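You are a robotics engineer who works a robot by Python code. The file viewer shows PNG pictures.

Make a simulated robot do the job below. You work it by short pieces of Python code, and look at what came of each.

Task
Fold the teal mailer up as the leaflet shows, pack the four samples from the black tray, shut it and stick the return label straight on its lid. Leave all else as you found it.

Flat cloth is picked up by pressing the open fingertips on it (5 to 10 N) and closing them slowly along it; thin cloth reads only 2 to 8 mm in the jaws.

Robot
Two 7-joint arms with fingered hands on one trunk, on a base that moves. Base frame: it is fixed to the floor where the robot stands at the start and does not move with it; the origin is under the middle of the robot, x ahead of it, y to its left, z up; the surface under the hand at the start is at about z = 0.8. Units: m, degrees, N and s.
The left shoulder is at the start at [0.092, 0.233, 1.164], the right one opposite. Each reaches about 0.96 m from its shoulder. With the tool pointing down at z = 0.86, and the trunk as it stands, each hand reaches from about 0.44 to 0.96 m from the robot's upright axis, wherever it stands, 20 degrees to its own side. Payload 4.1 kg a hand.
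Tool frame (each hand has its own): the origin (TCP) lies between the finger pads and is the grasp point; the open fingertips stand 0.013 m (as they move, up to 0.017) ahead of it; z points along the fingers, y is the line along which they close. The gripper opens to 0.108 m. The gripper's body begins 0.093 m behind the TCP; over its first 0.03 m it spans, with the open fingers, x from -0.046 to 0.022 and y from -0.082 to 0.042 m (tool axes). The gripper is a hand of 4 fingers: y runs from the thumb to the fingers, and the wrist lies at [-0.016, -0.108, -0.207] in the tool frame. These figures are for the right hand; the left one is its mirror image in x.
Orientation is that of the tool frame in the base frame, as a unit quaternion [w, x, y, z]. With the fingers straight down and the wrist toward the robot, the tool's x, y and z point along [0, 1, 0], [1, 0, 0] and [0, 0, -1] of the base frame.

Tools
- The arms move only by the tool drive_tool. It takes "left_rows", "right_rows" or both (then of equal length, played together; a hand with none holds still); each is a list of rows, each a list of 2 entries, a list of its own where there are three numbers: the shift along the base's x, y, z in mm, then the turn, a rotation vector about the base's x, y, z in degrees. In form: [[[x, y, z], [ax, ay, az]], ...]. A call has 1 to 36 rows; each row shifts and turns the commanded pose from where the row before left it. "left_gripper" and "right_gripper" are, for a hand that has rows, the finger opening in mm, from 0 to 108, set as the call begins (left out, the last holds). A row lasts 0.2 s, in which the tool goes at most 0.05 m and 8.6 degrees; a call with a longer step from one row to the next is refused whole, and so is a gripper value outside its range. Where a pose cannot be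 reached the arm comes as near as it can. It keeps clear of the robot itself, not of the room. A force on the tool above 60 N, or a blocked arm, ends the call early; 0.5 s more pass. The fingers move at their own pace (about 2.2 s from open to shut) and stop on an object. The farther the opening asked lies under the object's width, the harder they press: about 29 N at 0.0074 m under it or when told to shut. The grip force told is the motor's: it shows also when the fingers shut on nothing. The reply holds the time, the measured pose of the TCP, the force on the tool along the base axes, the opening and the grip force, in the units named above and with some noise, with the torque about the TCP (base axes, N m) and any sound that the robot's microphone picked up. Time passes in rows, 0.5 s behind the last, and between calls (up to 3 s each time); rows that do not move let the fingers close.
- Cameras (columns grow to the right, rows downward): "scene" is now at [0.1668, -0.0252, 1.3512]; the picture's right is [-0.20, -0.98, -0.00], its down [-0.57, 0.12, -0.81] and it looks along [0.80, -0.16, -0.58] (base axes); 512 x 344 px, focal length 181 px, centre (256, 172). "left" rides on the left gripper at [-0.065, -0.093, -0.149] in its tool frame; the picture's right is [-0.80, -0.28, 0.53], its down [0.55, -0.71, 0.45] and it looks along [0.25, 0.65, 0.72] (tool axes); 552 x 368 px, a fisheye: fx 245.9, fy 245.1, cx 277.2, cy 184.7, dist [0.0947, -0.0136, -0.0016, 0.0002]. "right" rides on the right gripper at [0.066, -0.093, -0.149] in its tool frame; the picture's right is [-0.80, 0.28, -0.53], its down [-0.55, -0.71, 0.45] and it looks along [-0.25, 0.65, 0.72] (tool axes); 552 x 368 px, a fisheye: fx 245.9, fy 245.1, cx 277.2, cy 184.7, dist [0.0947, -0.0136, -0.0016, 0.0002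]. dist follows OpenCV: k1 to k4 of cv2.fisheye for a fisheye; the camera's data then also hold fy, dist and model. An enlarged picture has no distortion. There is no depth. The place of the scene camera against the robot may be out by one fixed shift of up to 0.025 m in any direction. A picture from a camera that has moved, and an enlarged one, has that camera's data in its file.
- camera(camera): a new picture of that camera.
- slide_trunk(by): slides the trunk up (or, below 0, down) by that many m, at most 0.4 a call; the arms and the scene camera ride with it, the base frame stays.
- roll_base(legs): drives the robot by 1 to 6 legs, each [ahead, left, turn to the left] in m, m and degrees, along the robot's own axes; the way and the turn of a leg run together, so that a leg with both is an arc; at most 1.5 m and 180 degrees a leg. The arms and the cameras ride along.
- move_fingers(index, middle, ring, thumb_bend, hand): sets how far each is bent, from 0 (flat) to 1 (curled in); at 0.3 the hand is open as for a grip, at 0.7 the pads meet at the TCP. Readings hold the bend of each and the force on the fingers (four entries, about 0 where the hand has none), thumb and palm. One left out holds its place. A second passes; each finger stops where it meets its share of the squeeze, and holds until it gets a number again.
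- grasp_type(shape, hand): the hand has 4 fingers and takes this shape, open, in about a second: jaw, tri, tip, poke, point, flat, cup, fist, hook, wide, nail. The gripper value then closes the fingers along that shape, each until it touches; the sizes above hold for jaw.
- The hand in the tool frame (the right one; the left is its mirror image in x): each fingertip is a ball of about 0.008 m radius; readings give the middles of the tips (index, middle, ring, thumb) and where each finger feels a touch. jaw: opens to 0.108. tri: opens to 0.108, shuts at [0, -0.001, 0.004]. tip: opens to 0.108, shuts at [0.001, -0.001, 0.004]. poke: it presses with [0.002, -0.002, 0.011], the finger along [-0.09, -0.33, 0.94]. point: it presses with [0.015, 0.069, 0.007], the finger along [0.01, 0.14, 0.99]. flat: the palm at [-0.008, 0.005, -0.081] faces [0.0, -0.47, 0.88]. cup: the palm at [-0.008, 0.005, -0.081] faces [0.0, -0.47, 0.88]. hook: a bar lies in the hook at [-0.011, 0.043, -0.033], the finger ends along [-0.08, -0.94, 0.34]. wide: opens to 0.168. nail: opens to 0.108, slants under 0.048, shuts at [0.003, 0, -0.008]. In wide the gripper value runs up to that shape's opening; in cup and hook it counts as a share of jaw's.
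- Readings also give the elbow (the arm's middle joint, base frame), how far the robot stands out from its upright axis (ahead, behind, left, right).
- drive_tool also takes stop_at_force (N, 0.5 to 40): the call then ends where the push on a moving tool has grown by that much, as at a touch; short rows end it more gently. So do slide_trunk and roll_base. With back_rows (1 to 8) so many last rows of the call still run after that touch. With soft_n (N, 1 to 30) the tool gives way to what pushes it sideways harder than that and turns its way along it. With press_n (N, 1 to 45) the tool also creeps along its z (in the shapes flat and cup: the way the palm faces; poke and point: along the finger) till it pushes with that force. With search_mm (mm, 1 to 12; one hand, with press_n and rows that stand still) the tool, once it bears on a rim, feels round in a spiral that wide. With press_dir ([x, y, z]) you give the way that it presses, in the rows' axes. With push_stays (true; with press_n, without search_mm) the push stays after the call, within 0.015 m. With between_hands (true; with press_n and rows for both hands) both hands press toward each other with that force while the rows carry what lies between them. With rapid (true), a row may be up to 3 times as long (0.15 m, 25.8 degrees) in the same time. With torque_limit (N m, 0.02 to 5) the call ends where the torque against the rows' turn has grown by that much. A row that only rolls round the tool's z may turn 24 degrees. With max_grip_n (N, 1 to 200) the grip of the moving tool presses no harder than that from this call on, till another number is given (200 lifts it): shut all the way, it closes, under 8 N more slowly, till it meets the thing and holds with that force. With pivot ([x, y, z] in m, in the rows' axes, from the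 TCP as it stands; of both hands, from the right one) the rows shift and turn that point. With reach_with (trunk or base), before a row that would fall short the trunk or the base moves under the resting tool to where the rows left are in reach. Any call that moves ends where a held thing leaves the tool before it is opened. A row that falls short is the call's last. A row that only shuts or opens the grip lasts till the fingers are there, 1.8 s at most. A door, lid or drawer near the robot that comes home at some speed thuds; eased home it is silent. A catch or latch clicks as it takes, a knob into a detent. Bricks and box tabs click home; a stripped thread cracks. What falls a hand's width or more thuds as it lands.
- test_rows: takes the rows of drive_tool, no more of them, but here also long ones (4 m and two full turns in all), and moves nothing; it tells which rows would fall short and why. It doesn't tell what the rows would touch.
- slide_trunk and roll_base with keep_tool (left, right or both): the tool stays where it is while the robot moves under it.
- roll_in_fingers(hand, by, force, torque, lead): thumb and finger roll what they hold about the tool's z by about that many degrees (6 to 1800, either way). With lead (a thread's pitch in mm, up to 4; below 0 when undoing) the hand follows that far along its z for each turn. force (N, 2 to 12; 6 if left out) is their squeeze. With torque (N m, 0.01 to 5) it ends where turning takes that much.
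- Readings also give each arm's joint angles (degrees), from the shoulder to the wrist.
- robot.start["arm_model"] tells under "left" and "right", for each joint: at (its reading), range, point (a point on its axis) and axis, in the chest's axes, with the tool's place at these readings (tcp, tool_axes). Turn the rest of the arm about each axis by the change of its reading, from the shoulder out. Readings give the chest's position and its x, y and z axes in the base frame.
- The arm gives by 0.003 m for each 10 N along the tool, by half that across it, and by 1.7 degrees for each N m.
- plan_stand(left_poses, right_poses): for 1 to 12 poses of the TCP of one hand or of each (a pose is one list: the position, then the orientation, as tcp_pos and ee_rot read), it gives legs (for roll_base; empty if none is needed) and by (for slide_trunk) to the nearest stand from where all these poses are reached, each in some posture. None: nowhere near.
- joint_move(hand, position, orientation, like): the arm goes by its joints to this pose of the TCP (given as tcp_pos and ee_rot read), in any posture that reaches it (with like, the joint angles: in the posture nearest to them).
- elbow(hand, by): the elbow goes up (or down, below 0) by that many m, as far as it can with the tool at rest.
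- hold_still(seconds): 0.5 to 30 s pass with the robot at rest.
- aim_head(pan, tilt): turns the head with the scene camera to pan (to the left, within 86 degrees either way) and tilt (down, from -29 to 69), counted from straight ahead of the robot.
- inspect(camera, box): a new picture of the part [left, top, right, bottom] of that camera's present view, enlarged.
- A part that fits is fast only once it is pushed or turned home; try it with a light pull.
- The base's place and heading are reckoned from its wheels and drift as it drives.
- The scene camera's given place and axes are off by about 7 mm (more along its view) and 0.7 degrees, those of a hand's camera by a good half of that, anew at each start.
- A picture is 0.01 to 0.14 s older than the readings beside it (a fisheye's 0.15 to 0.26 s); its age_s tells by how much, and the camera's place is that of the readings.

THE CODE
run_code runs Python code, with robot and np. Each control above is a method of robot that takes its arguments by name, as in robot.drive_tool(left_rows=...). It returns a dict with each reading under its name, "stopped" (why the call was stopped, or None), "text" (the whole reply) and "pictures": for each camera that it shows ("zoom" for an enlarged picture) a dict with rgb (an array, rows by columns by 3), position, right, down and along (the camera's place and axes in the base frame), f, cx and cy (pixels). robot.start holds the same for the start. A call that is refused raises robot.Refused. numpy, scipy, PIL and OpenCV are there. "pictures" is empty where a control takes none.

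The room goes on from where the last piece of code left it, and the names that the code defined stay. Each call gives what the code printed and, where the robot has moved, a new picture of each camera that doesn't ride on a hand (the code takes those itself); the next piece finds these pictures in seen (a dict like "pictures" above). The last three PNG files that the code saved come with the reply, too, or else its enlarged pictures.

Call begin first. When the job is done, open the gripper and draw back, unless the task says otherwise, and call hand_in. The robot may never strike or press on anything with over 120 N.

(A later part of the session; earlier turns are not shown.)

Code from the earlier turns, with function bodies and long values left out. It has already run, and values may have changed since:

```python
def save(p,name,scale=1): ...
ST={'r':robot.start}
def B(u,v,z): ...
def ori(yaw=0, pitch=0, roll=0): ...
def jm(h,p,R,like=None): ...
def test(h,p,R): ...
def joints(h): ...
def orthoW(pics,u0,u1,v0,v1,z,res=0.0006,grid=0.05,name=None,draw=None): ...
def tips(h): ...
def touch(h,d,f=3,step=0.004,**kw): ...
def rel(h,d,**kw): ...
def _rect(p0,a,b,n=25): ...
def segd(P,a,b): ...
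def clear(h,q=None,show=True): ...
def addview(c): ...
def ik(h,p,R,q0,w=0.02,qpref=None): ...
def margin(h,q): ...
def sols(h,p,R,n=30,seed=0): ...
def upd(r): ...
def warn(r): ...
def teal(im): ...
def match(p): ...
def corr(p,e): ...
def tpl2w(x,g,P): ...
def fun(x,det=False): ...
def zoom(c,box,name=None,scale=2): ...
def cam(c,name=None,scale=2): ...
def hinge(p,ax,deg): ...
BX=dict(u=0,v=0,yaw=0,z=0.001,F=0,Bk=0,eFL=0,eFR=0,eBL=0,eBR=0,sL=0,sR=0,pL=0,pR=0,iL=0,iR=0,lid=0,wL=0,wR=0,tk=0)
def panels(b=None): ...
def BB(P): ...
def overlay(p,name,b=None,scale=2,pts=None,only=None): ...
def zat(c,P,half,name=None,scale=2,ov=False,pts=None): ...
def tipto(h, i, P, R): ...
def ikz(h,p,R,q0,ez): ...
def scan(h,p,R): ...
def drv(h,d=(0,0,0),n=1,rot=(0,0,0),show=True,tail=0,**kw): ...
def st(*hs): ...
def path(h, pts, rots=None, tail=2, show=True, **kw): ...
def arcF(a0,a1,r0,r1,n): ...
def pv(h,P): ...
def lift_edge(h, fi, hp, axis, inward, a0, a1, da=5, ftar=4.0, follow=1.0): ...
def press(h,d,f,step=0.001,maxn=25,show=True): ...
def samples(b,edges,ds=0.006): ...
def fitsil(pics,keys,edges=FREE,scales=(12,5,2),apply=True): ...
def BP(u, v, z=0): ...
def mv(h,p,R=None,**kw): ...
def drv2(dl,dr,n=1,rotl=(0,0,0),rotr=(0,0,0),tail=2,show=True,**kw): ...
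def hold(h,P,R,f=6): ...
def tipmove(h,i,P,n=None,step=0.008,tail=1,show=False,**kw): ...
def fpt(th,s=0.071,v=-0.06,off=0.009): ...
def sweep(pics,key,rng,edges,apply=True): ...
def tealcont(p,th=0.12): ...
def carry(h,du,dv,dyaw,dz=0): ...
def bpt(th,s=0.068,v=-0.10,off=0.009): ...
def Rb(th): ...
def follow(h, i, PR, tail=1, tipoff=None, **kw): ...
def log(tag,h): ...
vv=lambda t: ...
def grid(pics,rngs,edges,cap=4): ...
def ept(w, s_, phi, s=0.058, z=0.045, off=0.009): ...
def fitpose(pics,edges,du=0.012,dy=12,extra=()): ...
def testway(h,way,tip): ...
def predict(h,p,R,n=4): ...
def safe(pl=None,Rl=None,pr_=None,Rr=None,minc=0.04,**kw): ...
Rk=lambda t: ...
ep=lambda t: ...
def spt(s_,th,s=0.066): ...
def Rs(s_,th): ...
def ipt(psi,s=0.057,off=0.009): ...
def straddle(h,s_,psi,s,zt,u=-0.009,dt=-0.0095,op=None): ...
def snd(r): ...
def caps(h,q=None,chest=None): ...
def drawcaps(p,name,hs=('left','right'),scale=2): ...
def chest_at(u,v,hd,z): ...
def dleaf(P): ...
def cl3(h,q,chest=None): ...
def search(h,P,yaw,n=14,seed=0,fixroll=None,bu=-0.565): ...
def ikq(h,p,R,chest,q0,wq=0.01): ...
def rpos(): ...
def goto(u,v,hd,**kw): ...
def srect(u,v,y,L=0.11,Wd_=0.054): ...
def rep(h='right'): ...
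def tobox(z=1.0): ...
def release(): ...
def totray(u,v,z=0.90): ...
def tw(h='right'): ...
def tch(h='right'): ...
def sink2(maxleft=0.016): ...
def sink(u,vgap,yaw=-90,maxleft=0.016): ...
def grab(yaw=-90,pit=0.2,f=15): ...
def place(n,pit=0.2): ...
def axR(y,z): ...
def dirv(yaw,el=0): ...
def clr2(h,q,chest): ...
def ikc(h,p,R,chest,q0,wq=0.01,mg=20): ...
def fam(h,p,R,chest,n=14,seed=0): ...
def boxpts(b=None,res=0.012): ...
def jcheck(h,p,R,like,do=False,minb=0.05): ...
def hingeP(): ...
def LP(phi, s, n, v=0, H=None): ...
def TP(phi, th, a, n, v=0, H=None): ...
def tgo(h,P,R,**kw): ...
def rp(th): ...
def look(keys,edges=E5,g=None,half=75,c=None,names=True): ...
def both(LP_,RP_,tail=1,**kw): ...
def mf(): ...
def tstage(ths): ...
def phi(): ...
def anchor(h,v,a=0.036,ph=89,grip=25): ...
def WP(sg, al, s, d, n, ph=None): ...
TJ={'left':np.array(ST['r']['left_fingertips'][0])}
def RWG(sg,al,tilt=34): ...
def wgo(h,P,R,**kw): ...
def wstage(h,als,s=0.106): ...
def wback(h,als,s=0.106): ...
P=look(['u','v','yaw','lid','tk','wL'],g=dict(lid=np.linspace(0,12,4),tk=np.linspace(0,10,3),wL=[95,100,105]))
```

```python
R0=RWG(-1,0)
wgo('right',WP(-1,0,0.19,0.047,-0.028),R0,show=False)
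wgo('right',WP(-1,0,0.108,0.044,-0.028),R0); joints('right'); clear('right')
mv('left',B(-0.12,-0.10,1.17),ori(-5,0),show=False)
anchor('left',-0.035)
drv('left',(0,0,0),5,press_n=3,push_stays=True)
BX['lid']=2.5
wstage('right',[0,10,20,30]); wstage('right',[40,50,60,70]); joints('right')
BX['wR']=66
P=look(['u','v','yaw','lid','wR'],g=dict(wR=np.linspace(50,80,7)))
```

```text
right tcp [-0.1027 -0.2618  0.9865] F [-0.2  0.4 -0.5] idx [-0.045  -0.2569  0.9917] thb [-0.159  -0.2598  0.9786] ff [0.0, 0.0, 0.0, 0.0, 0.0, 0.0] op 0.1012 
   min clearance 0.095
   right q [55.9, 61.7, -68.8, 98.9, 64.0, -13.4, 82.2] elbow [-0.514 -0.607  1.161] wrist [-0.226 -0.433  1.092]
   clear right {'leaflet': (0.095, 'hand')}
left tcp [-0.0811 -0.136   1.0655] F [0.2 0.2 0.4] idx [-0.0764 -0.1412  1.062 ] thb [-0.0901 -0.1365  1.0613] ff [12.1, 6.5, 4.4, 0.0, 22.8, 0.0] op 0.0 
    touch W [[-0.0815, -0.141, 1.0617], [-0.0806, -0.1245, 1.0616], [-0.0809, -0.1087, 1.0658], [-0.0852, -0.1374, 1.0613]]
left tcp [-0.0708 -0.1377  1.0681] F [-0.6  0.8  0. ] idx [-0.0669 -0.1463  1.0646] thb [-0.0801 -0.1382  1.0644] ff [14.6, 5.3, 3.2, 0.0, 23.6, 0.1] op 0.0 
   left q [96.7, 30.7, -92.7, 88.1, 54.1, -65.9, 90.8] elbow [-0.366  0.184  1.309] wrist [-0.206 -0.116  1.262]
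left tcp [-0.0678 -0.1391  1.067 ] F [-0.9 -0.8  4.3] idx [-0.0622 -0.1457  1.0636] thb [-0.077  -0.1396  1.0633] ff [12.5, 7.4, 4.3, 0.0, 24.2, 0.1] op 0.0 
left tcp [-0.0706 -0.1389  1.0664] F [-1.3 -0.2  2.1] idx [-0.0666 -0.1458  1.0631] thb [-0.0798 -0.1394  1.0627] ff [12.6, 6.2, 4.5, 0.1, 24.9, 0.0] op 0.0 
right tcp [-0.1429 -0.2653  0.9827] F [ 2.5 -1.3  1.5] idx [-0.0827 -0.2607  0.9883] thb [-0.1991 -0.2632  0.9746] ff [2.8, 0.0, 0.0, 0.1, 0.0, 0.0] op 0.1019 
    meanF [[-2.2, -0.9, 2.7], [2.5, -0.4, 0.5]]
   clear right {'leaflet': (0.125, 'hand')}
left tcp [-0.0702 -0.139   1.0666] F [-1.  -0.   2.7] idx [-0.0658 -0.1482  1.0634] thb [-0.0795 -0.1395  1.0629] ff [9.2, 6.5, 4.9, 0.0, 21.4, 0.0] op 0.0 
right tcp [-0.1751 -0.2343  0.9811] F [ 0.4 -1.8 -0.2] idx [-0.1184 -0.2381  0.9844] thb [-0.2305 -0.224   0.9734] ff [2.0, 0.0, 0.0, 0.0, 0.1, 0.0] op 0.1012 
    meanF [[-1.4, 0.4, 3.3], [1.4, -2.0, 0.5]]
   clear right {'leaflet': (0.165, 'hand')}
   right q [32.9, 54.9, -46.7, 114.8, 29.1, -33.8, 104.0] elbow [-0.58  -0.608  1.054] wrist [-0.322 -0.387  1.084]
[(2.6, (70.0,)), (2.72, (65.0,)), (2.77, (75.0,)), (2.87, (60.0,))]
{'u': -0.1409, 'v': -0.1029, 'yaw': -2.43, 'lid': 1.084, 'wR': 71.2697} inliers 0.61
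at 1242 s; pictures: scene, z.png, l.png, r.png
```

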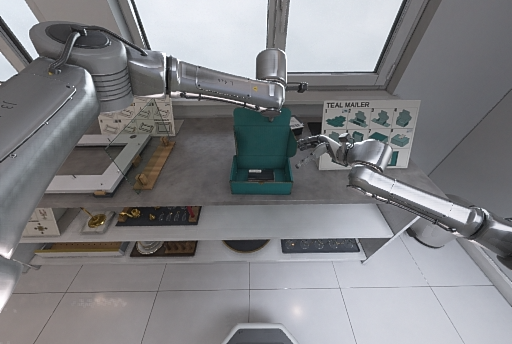

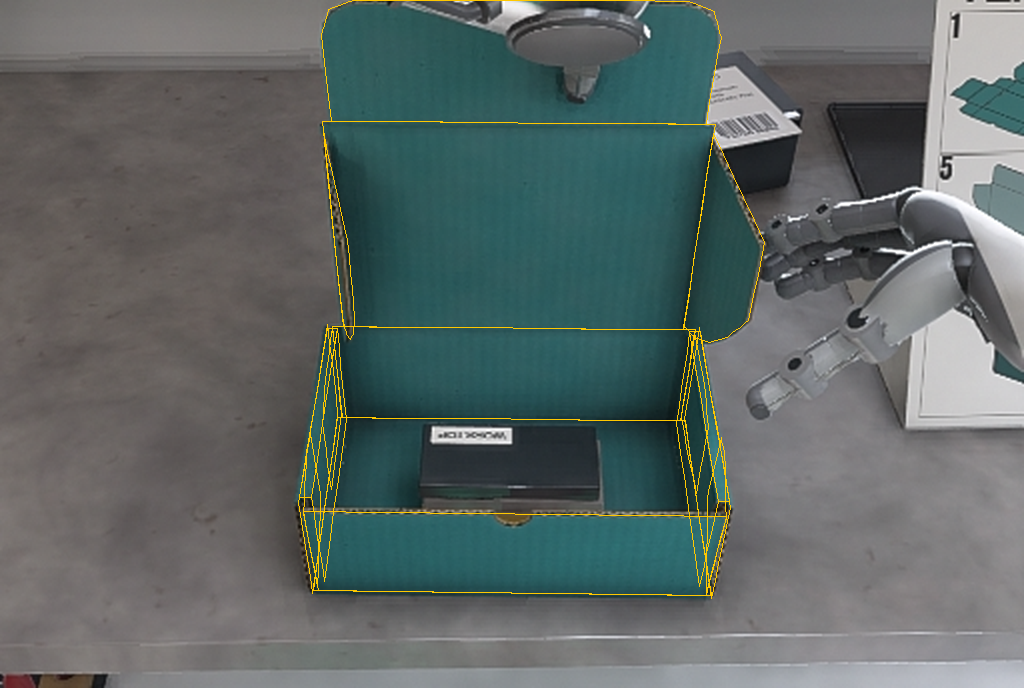

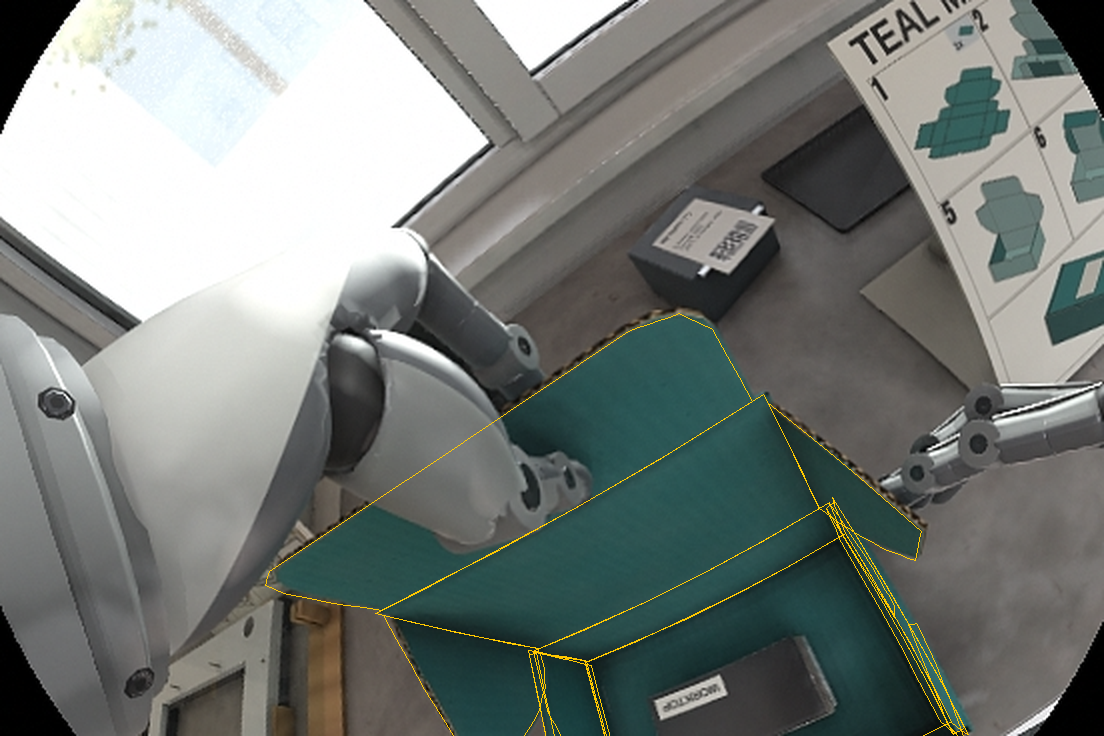

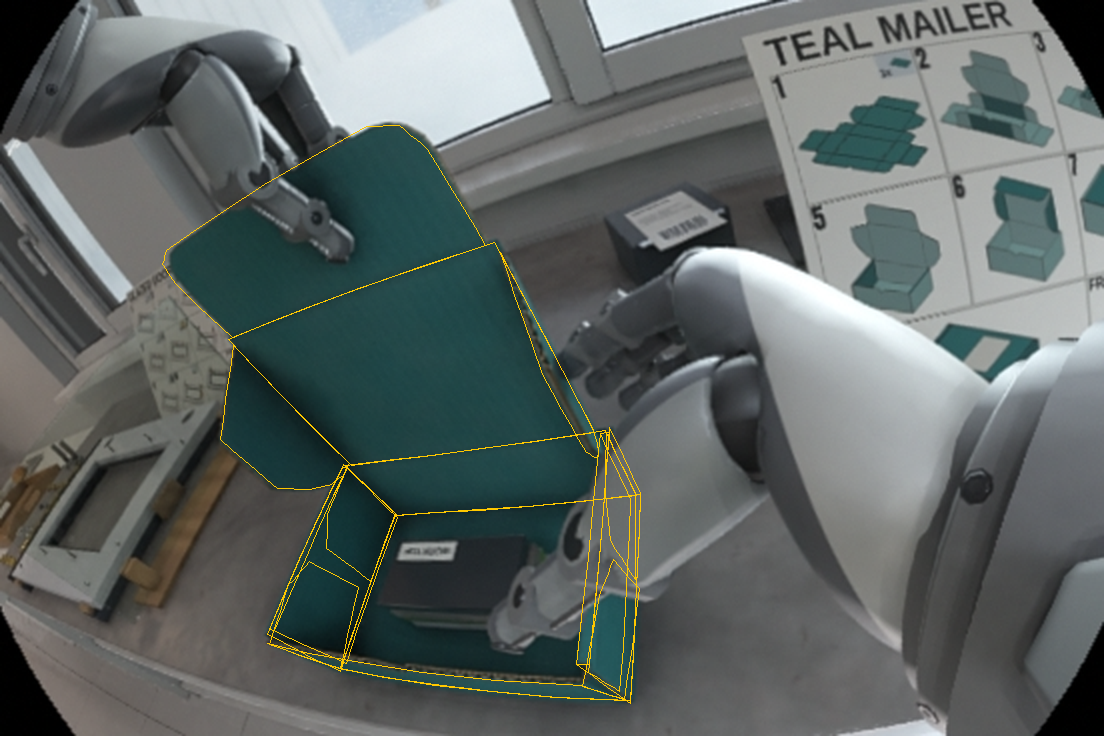

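```python
wstage('right',[85,100,110,120,126,131]); joints('right')
BX['wR']=128
P=look(['u','v','yaw','lid','wR'],g=dict(wR=np.linspace(110,140,7)),names=False); overlay(P[0],'z0.png')
wback('right',[118,105,90,75,65])
BX['wR']=90
P=look(['u','v','yaw','lid','wR'],g=dict(wR=np.linspace(76,110,18)),names=False); overlay(P[0],'z.png'); overlay(P[1],'l.png')
```

```text
left tcp [-0.0685 -0.1379  1.0664] F [0.4 0.6 3.1] idx [-0.0644 -0.1484  1.0631] thb [-0.0775 -0.1385  1.0633] ff [10.2, 7.5, 4.7, 0.1, 21.8, 0.0] op 0.0 
right tcp [-0.1701 -0.165   0.9811] F [-2.  -2.1 -1.3] idx [-0.1162 -0.1853  0.9854] thb [-0.2198 -0.1385  0.9735] ff [2.6, 0.1, 0.1, 0.0, 0.0, 0.1] op 0.1017 
    meanF [[-0.1, 1.6, 2.6], [-1.0, -2.2, 0.3]]
   clear right {}
   right q [31.7, 36.2, -45.7, 117.2, 3.5, -61.2, 119.4] elbow [-0.556 -0.516  0.971] wrist [-0.356 -0.268  1.087]
[(2.89, (130.0,)), (2.91, (135.0,)), (3.0, (125.0,)), (3.01, (140.0,))]
{'u': -0.1396, 'v': -0.1029, 'yaw': -3.351, 'lid': 1.5911, 'wR': 131.1179} inliers 0.55
right tcp [-0.1752 -0.24    0.9817] F [ 0.6  0.4 -0.8] idx [-0.1164 -0.2434  0.9873] thb [-0.2306 -0.2298  0.9736] ff [0.0, 0.1, 0.0, 0.1, 0.1, 0.0] op 0.1014 
[(2.39, (92.0,)), (2.41, (90.0,)), (2.43, (94.0,)), (2.46, (88.0,))]
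{'u': -0.1402, 'v': -0.1029, 'yaw': -2.3773, 'lid': 1.422, 'wR': 91.4061} inliers 0.61
at 1248 s; pictures: scene, z0.png, z.png, l.png
```

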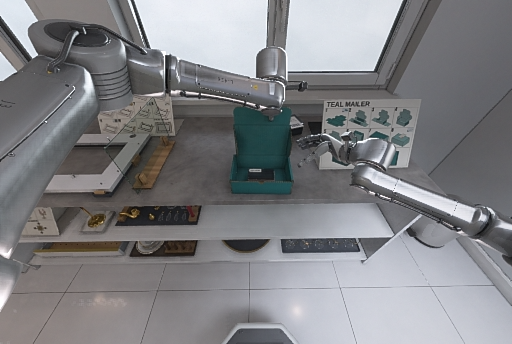

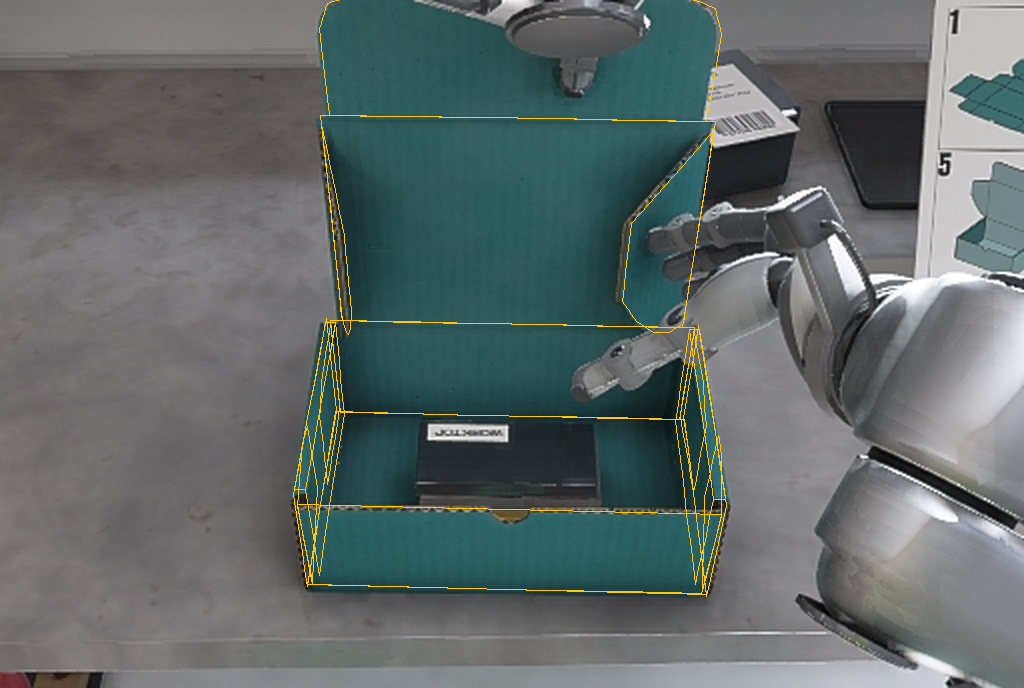

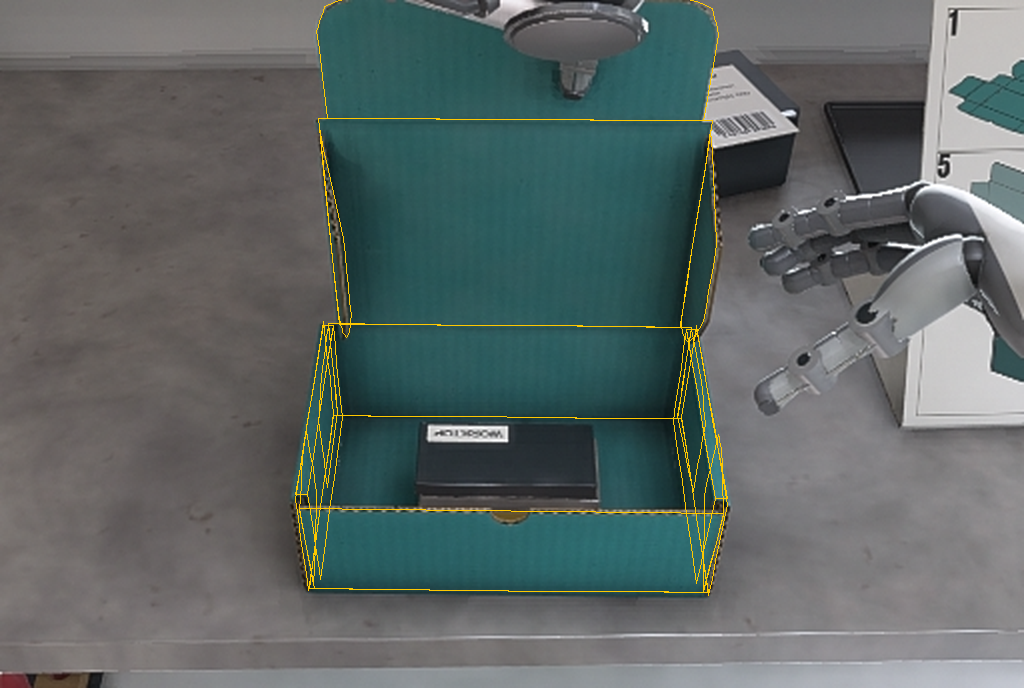

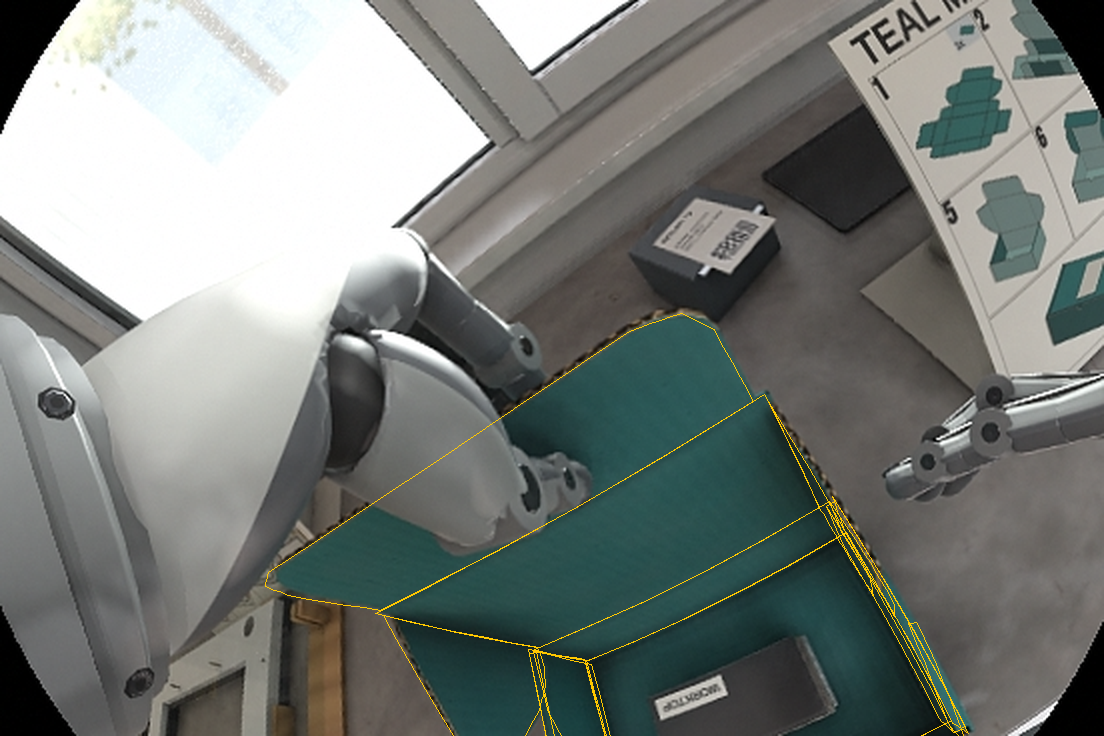

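```python
wstage('right',[80,95,110,122,129,133])
wback('right',[118,105,90,75,65])
BX['wR']=94
P=look(['u','v','yaw','lid','wR'],g=dict(wR=np.linspace(86,106,11)),names=False); overlay(P[0],'z.png'); overlay(P[1],'l.png')
RU=axR(dirv(-32),dirv(58,-22))
way=[([-0.19,-0.22,1.0],RU),([-0.17,-0.06,0.99],RU),(WP(1,104,0.1,0.052,0.02),RU),(WP(1,60,0.1,0.052,0.0095),RU)]
testway('right',way,TJ['right'])
Bp=boxpts()
for Pq,R in way:
    q,e=ik('right',BB(Pq)-R.apply(TJ['right']),R,np.array(ST['r']['right_joint angles']))
    cl=caps('left'); cr=caps('right',q)
    print(q.round(0),round(e,1),'box',{n:round(segd(Bp,a,b)-r,3) for n,a,b,r in cr[2:]},'arm',min((round(segd(np.linspace(a2,b2,8),a,b)-r-r2,3),n,n2) for n,a,b,r in cr for n2,a2,b2,r2 in cl))
```

```text
left tcp [-0.0686 -0.1368  1.0662] F [-0.5  1.8  3.1] idx [-0.0644 -0.1473  1.0629] thb [-0.0773 -0.1375  1.0622] ff [13.1, 7.2, 3.3, 0.0, 23.5, 0.0] op 0.0 
right tcp [-0.1688 -0.1631  0.9822] F [-1.3 -2.  -0.4] idx [-0.1168 -0.1837  0.9867] thb [-0.218  -0.1357  0.974 ] ff [1.9, 0.1, 0.0, 0.1, 0.0, 0.0] op 0.1015 
    meanF [[0.1, 1.5, 2.6], [-0.9, -2.5, -0.2]]
   clear right {}
right tcp [-0.1725 -0.2425  0.9808] F [-0.7 -0.3  0.5] idx [-0.1147 -0.2461  0.9845] thb [-0.228  -0.2328  0.973 ] ff [0.0, 0.1, 0.1, 0.0, 0.1, 0.0] op 0.1015 
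[(2.24, (96.0,)), (2.29, (98.0,)), (2.3, (94.0,)), (2.32, (92.0,))]
{'u': -0.1402, 'v': -0.1036, 'yaw': -2.4677, 'lid': 1.2406, 'wR': 96.8378} inliers 0.63
6 every row is in reach
[ 14.  33. -37. 127.  -7. -53. 120.] 0.0 box {'fore2': np.float64(0.226), 'wrist': np.float64(0.173), 'cam': np.float64(0.243), 'hand': np.float64(0.082)} arm (np.float64(0.122), 'cam', 'fore2')
[ 24.  15. -50. 113. -21. -61. 126.] 0.0 box {'fore2': np.float64(0.201), 'wrist': np.float64(0.142), 'cam': np.float64(0.221), 'hand': np.float64(0.069)} arm (np.float64(0.071), 'cam', 'fore2')
[ 31.  11. -49.  99. -20. -55. 129.] 0.0 box {'fore2': np.float64(0.141), 'wrist': np.float64(0.1), 'cam': np.float64(0.17), 'hand': np.float64(0.021)} arm (np.float64(0.057), 'cam', 'fore2')
[ 34.   6. -52.  94. -23. -57. 133.] 0.0 box {'fore2': np.float64(0.142), 'wrist': np.float64(0.101), 'cam': np.float64(0.168), 'hand': np.float64(0.015)} arm (np.float64(0.072), 'cam', 'fore2')
at 1253 s; pictures: scene, z.png, l.png
```

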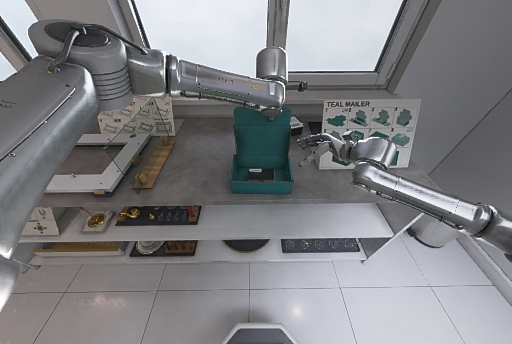

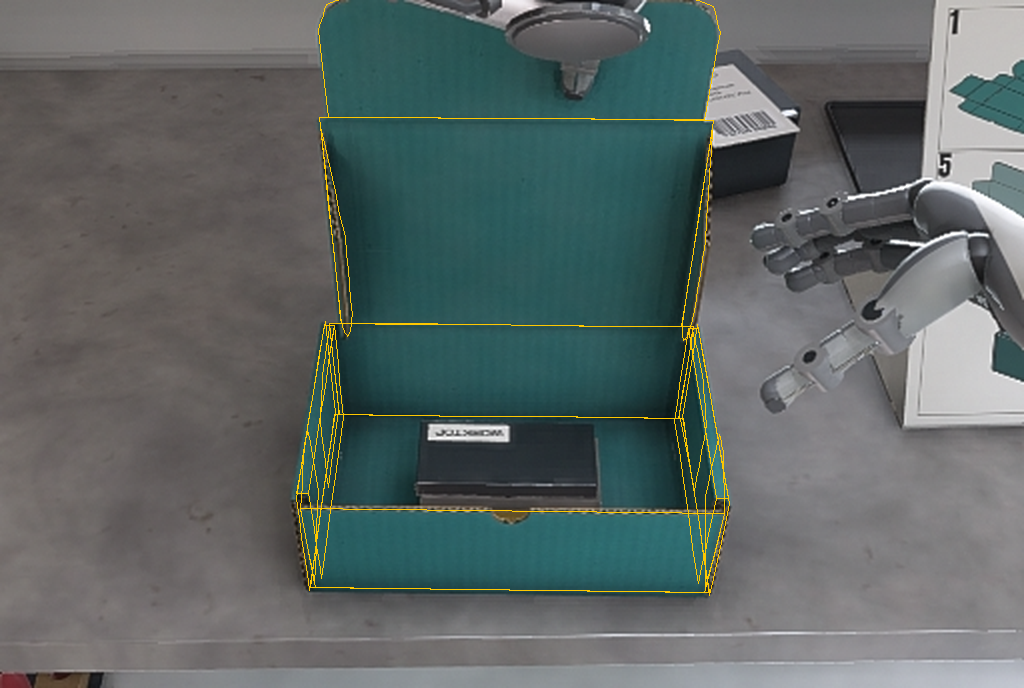

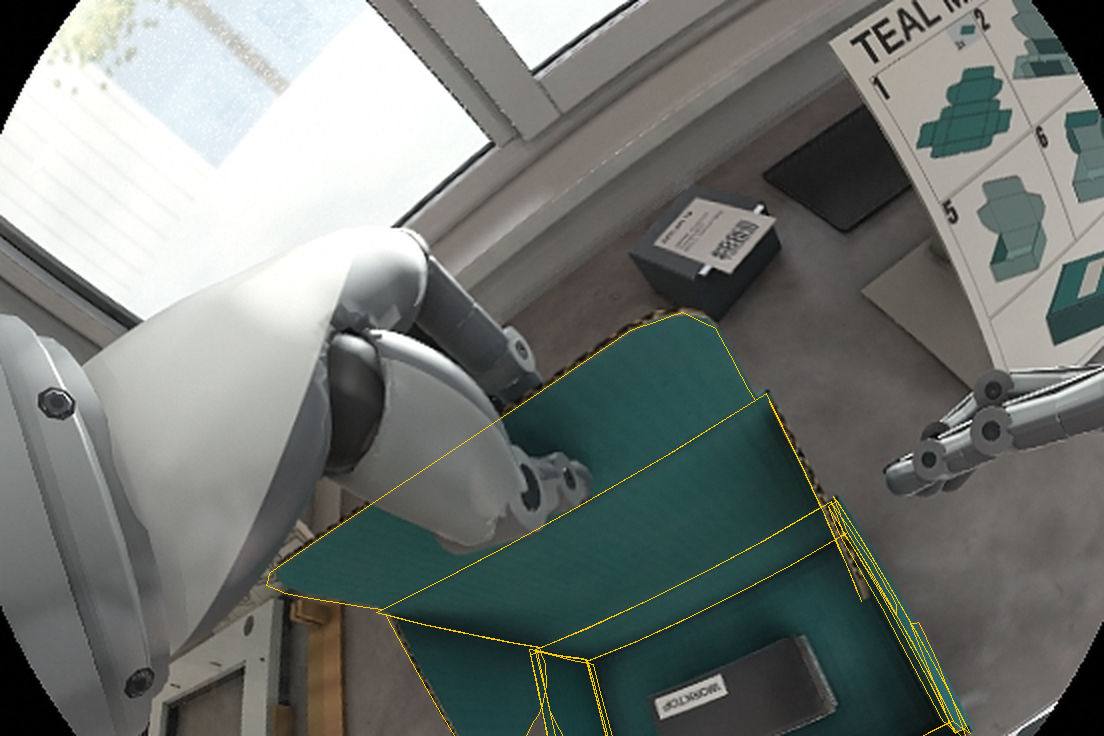

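```python
wgo('right',[-0.19,-0.25,0.995],RU,show=False); wgo('right',[-0.18,-0.06,0.985],RU,show=False)
wgo('right',WP(1,104,0.1,0.05,0.025),RU); joints('right')
def unb(als):
    follow('right',0,[(WP(1,a,0.1,0.052,0.0095),RU) for a in als],tipoff=TJ['right'],tail=2); st(); mf()
unb([104,92,80,72,66]); unb([80,95,110,120])
P=look(['u','v','yaw','lid','wL','wR'],g=dict(wL=np.linspace(86,106,11)),names=False); overlay(P[0],'z.png'); overlay(P[2],'r.png')
```

```text
right tcp [-0.1572 -0.0099  0.9751] F [-0.3 -0.6 -0.3] idx [-0.1043 -0.0349  0.9812] thb [-0.2048  0.0202  0.967 ] ff [0.1, 0.1, 0.1, 0.0, 0.0, 0.1] op 0.1015 
   min clearance 0.313
   right q [31.4, 12.3, -48.9, 100.1, -20.0, -55.1, 129.2] elbow [-0.551 -0.365  0.914] wrist [-0.358 -0.119  1.038]
left tcp [-0.0693 -0.1374  1.0647] F [-0.9 -0.9  2.9] idx [-0.0646 -0.1459  1.0614] thb [-0.0781 -0.1383  1.0617] ff [9.8, 10.1, 2.3, 0.1, 22.2, 0.0] op 0.0 
right tcp [-0.1646  0.0407  0.9732] F [-0.5  0.2 -0.3] idx [-0.1117  0.0168  0.9805] thb [-0.2125  0.0704  0.9651] ff [0.5, 0.0, 0.1, 0.0, 0.0, 0.0] op 0.1006 
    meanF [[-0.3, -1.2, 2.7], [-0.1, -0.8, -0.6]]
left tcp [-0.0693 -0.1374  1.0647] F [-0.6 -1.2  1.4] idx [-0.0646 -0.1459  1.0614] thb [-0.0781 -0.1383  1.0617] ff [9.6, 9.7, 2.4, 0.0, 21.7, 0.0] op 0.0 
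right tcp [-0.1568 -0.0054  0.9739] F [-0.3  0.9  0.4] idx [-0.1057 -0.0296  0.9795] thb [-0.2044  0.0248  0.9658] ff [0.0, 0.1, 0.0, 0.1, 0.0, 0.0] op 0.1009 
    meanF [[-0.3, -1.0, 2.9], [-0.3, -0.1, 0.0]]
[(3.62, (88.0,)), (3.64, (86.0,)), (3.65, (90.0,)), (3.71, (92.0,))]
{'u': -0.139, 'v': -0.1034, 'yaw': -2.7595, 'lid': 1.2868, 'wL': 87.5562, 'wR': 97.3797} inliers 0.48
at 1263 s; pictures: scene, z.png, r.png
```

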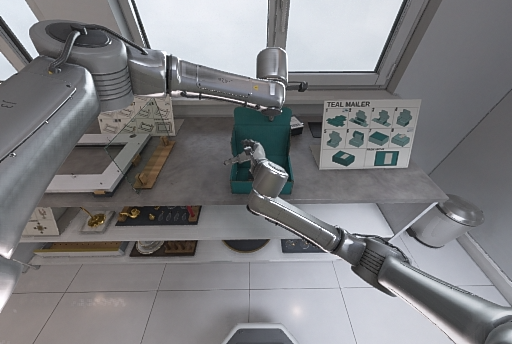

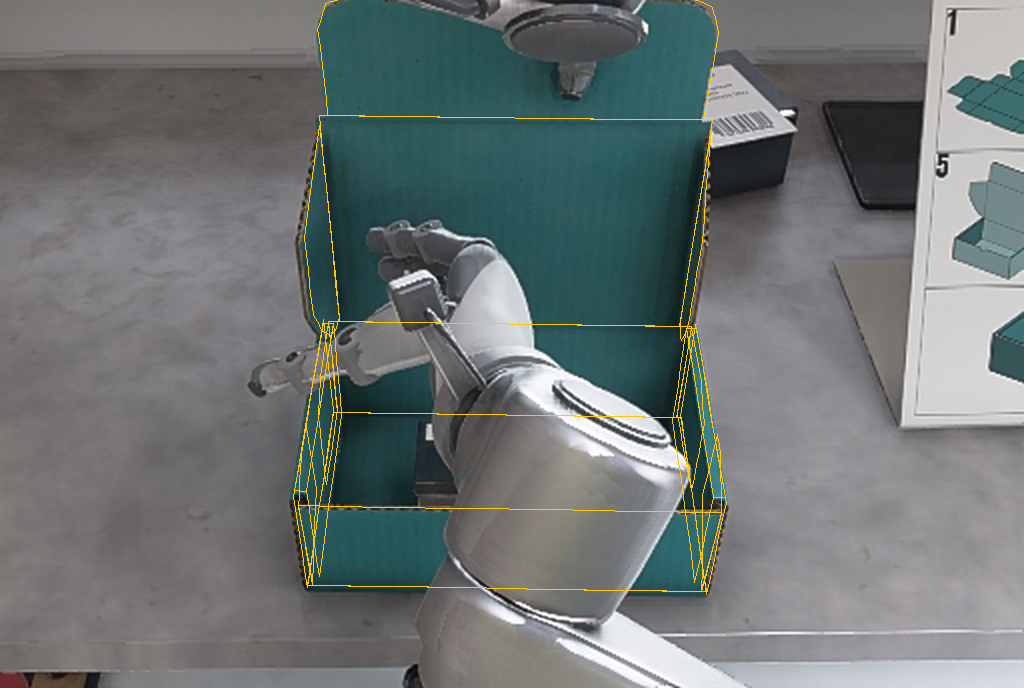

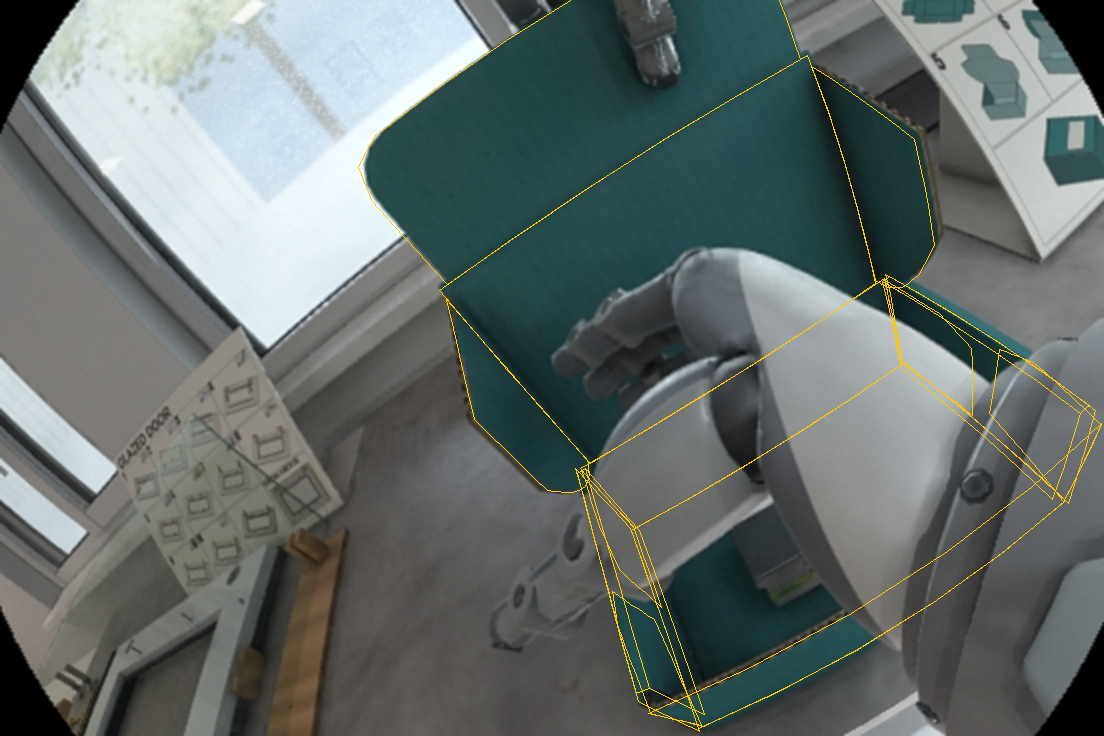

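```python
wgo('right',[-0.19,-0.07,0.99],RU,show=False); wgo('right',[-0.19,-0.27,1.03],RWG(-1,100),show=False)
drv('left',(0,0,0),5,left_gripper=36,show=False); drv('left',(0,0,0.085),4,show=False)
mv('left',B(-0.13,0.04,1.17),ori(-20,0),show=False); drv('left',(0,0,0),5,left_gripper=100,show=False)
wgo('left',[-0.15,0.09,1.08],RWG(1,80)); joints('left')
drv('right',(0,0,0),5,right_gripper=36,show=False)
mv('right',B(-0.2,-0.25,1.17),ori(20,0)); joints('right')
BX.update(lid=4,tk=6)
P=look(['u','v','yaw','lid','tk','wL','wR'])
testway('left',[(WP(1,a,0.106,0.052,-0.0095),RWG(1,a)) for a in (70,90,110,135)],TJ['left'])
```

```text
left tcp [-0.2057  0.0877  1.0745] F [ 0.2  0.9 -0.7] idx [-0.147   0.0899  1.0801] thb [-0.2634  0.0782  1.0669] ff [0.0, 0.0, 0.0, 0.0, 0.0, 0.0] op 0.1016 
   min clearance 0.168
   left q [45.2, 77.1, -59.4, 125.3, 26.5, -26.1, 124.6] elbow [-0.581  0.496  1.197] wrist [-0.349  0.247  1.178]
right tcp [-0.1999 -0.2507  1.1707] F [-0.3  0.5  0.1] idx [-0.1801 -0.2339  1.1672] thb [-0.2234 -0.2615  1.1684] ff [0.0, 0.0, 0.1, 0.1, 0.1, 0.0] op 0.0359 
   min clearance 0.245
   right q [80.3, 64.6, -60.4, 120.1, 71.0, -73.6, 54.8] elbow [-0.482 -0.582  1.306] wrist [-0.301 -0.3    1.379]
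{'u': -0.1387, 'v': -0.1032, 'yaw': -1.9521, 'lid': 4.1956, 'tk': 8.4021, 'wL': 87.6535, 'wR': 97.0018} inliers 0.78
5 every row is in reach
at 1283 s; pictures: scene, z.png, l.png, r.png
```

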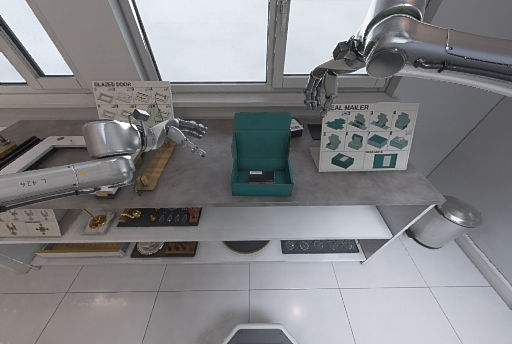

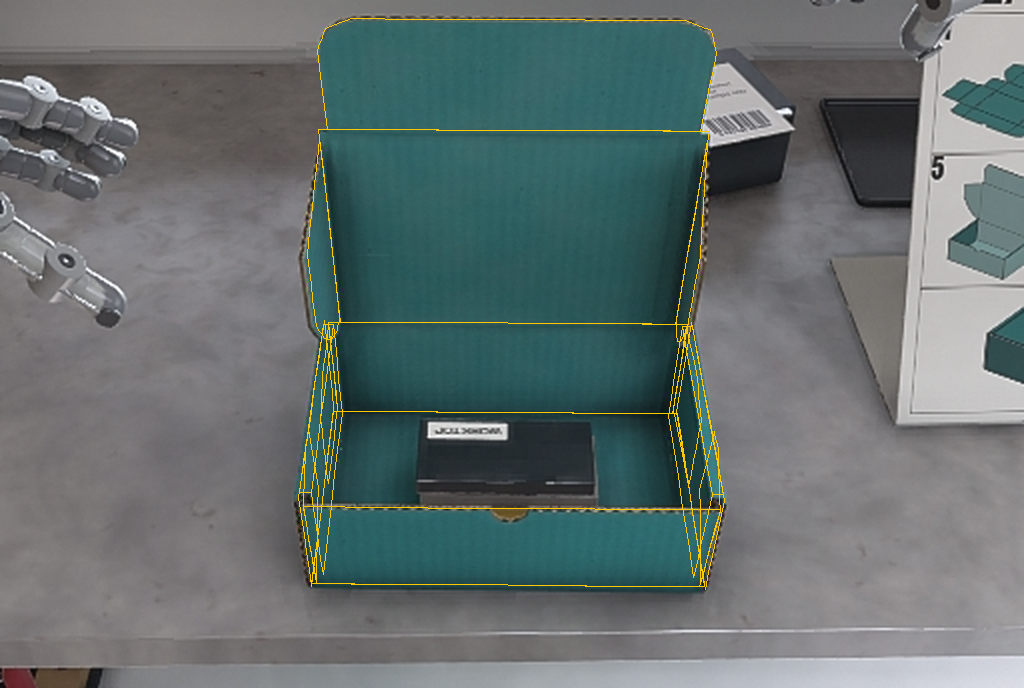

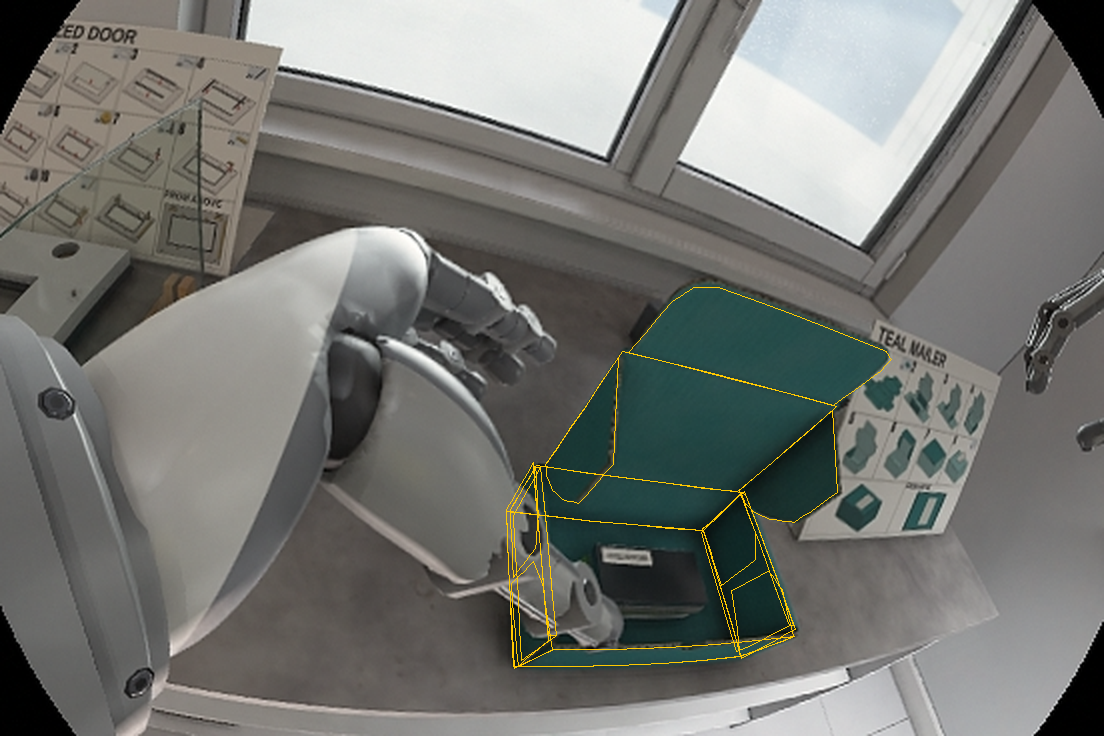

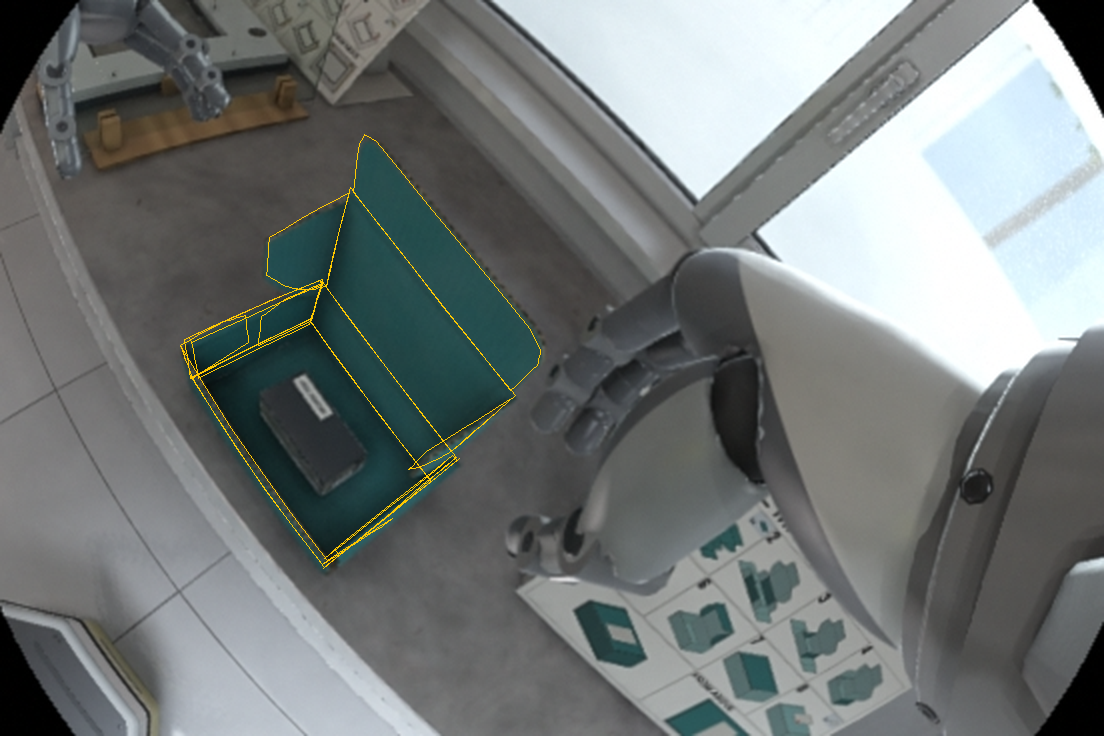

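```python
mv('right',B(-0.12,-0.11,1.17),ori(0,0),show=False)
anchor('right',0.005,a=0.056,grip=30)
drv('right',(0,0,0),5,press_n=3,push_stays=True)
BX['lid']=1.5
wgo('left',WP(1,70,0.106,0.052,-0.02),RWG(1,70),show=False)
for top in (116,121,125,129,132):
    wstage('left',[85,100,top-6,top]); wback('left',[105,90,78])
    P=look(['u','v','yaw','lid','wL'],g=dict(wL=np.linspace(84,106,12)),names=False)
    if BX['wL']>=94.5: break
overlay(P[0],'z.png'); overlay(P[2],'r.png')
```

```text
right tcp [-0.0846 -0.0989  1.0866] F [ 0.8 -1.2  0.3] idx [-0.08   -0.0922  1.0842] thb [-0.0931 -0.0977  1.0829] ff [11.3, 7.8, 4.0, 0.0, 23.1, 0.1] op 0.0001 
    touch W [[-0.0837, -0.0911, 1.0838], [-0.0852, -0.1097, 1.0821], [-0.087, -0.1255, 1.0879], [-0.0882, -0.0979, 1.084]]
right tcp [-0.0758 -0.1     1.0878] F [-0.8  0.1 -0.2] idx [-0.0701 -0.0898  1.0858] thb [-0.0845 -0.0987  1.0846] ff [17.0, 8.9, 2.5, 0.0, 28.6, 0.0] op 0.0001 
   right q [82.6, 33.3, -73.7, 93.4, 41.4, -79.4, 82.6] elbow [-0.381 -0.409  1.243] wrist [-0.221 -0.109  1.276]
right tcp [-0.0755 -0.1005  1.0875] F [-1.3 -0.4  4. ] idx [-0.07   -0.0891  1.0854] thb [-0.0841 -0.0991  1.0843] ff [17.6, 10.4, 2.9, 0.0, 31.1, 0.0] op 0.0001 
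left tcp [-0.1679 -0.0189  0.9838] F [-0.1  1.3  0.8] idx [-0.1109 -0.0045  0.9874] thb [-0.2228 -0.0394  0.9766] ff [0.9, 0.1, 0.0, 0.0, 0.0, 0.1] op 0.1017 
right tcp [-0.0752 -0.1006  1.0876] F [-0.3 -0.2  3.1] idx [-0.07   -0.0896  1.0856] thb [-0.0839 -0.0993  1.0844] ff [16.9, 8.6, 3.0, 0.0, 28.9, 0.1] op 0.0001 
    meanF [[0.0, 0.9, 0.0], [-0.2, -0.9, 3.1]]
   clear left {'glass': (0.2, 'fore')}
left tcp [-0.1667  0.022   0.9815] F [-0.6 -0.1 -0.5] idx [-0.1084  0.0242  0.986 ] thb [-0.2244  0.0125  0.9736] ff [0.0, 0.0, 0.1, 0.0, 0.0, 0.0] op 0.1023 
[(3.81, (94.0,)), (3.82, (92.0,)), (3.86, (96.0,)), (3.87, (90.0,))]
{'u': -0.1437, 'v': -0.0949, 'yaw': -8.5682, 'lid': 0.6817, 'wL': 98.5196} inliers 0.66
at 1300 s; pictures: scene, z.png, r.png
```

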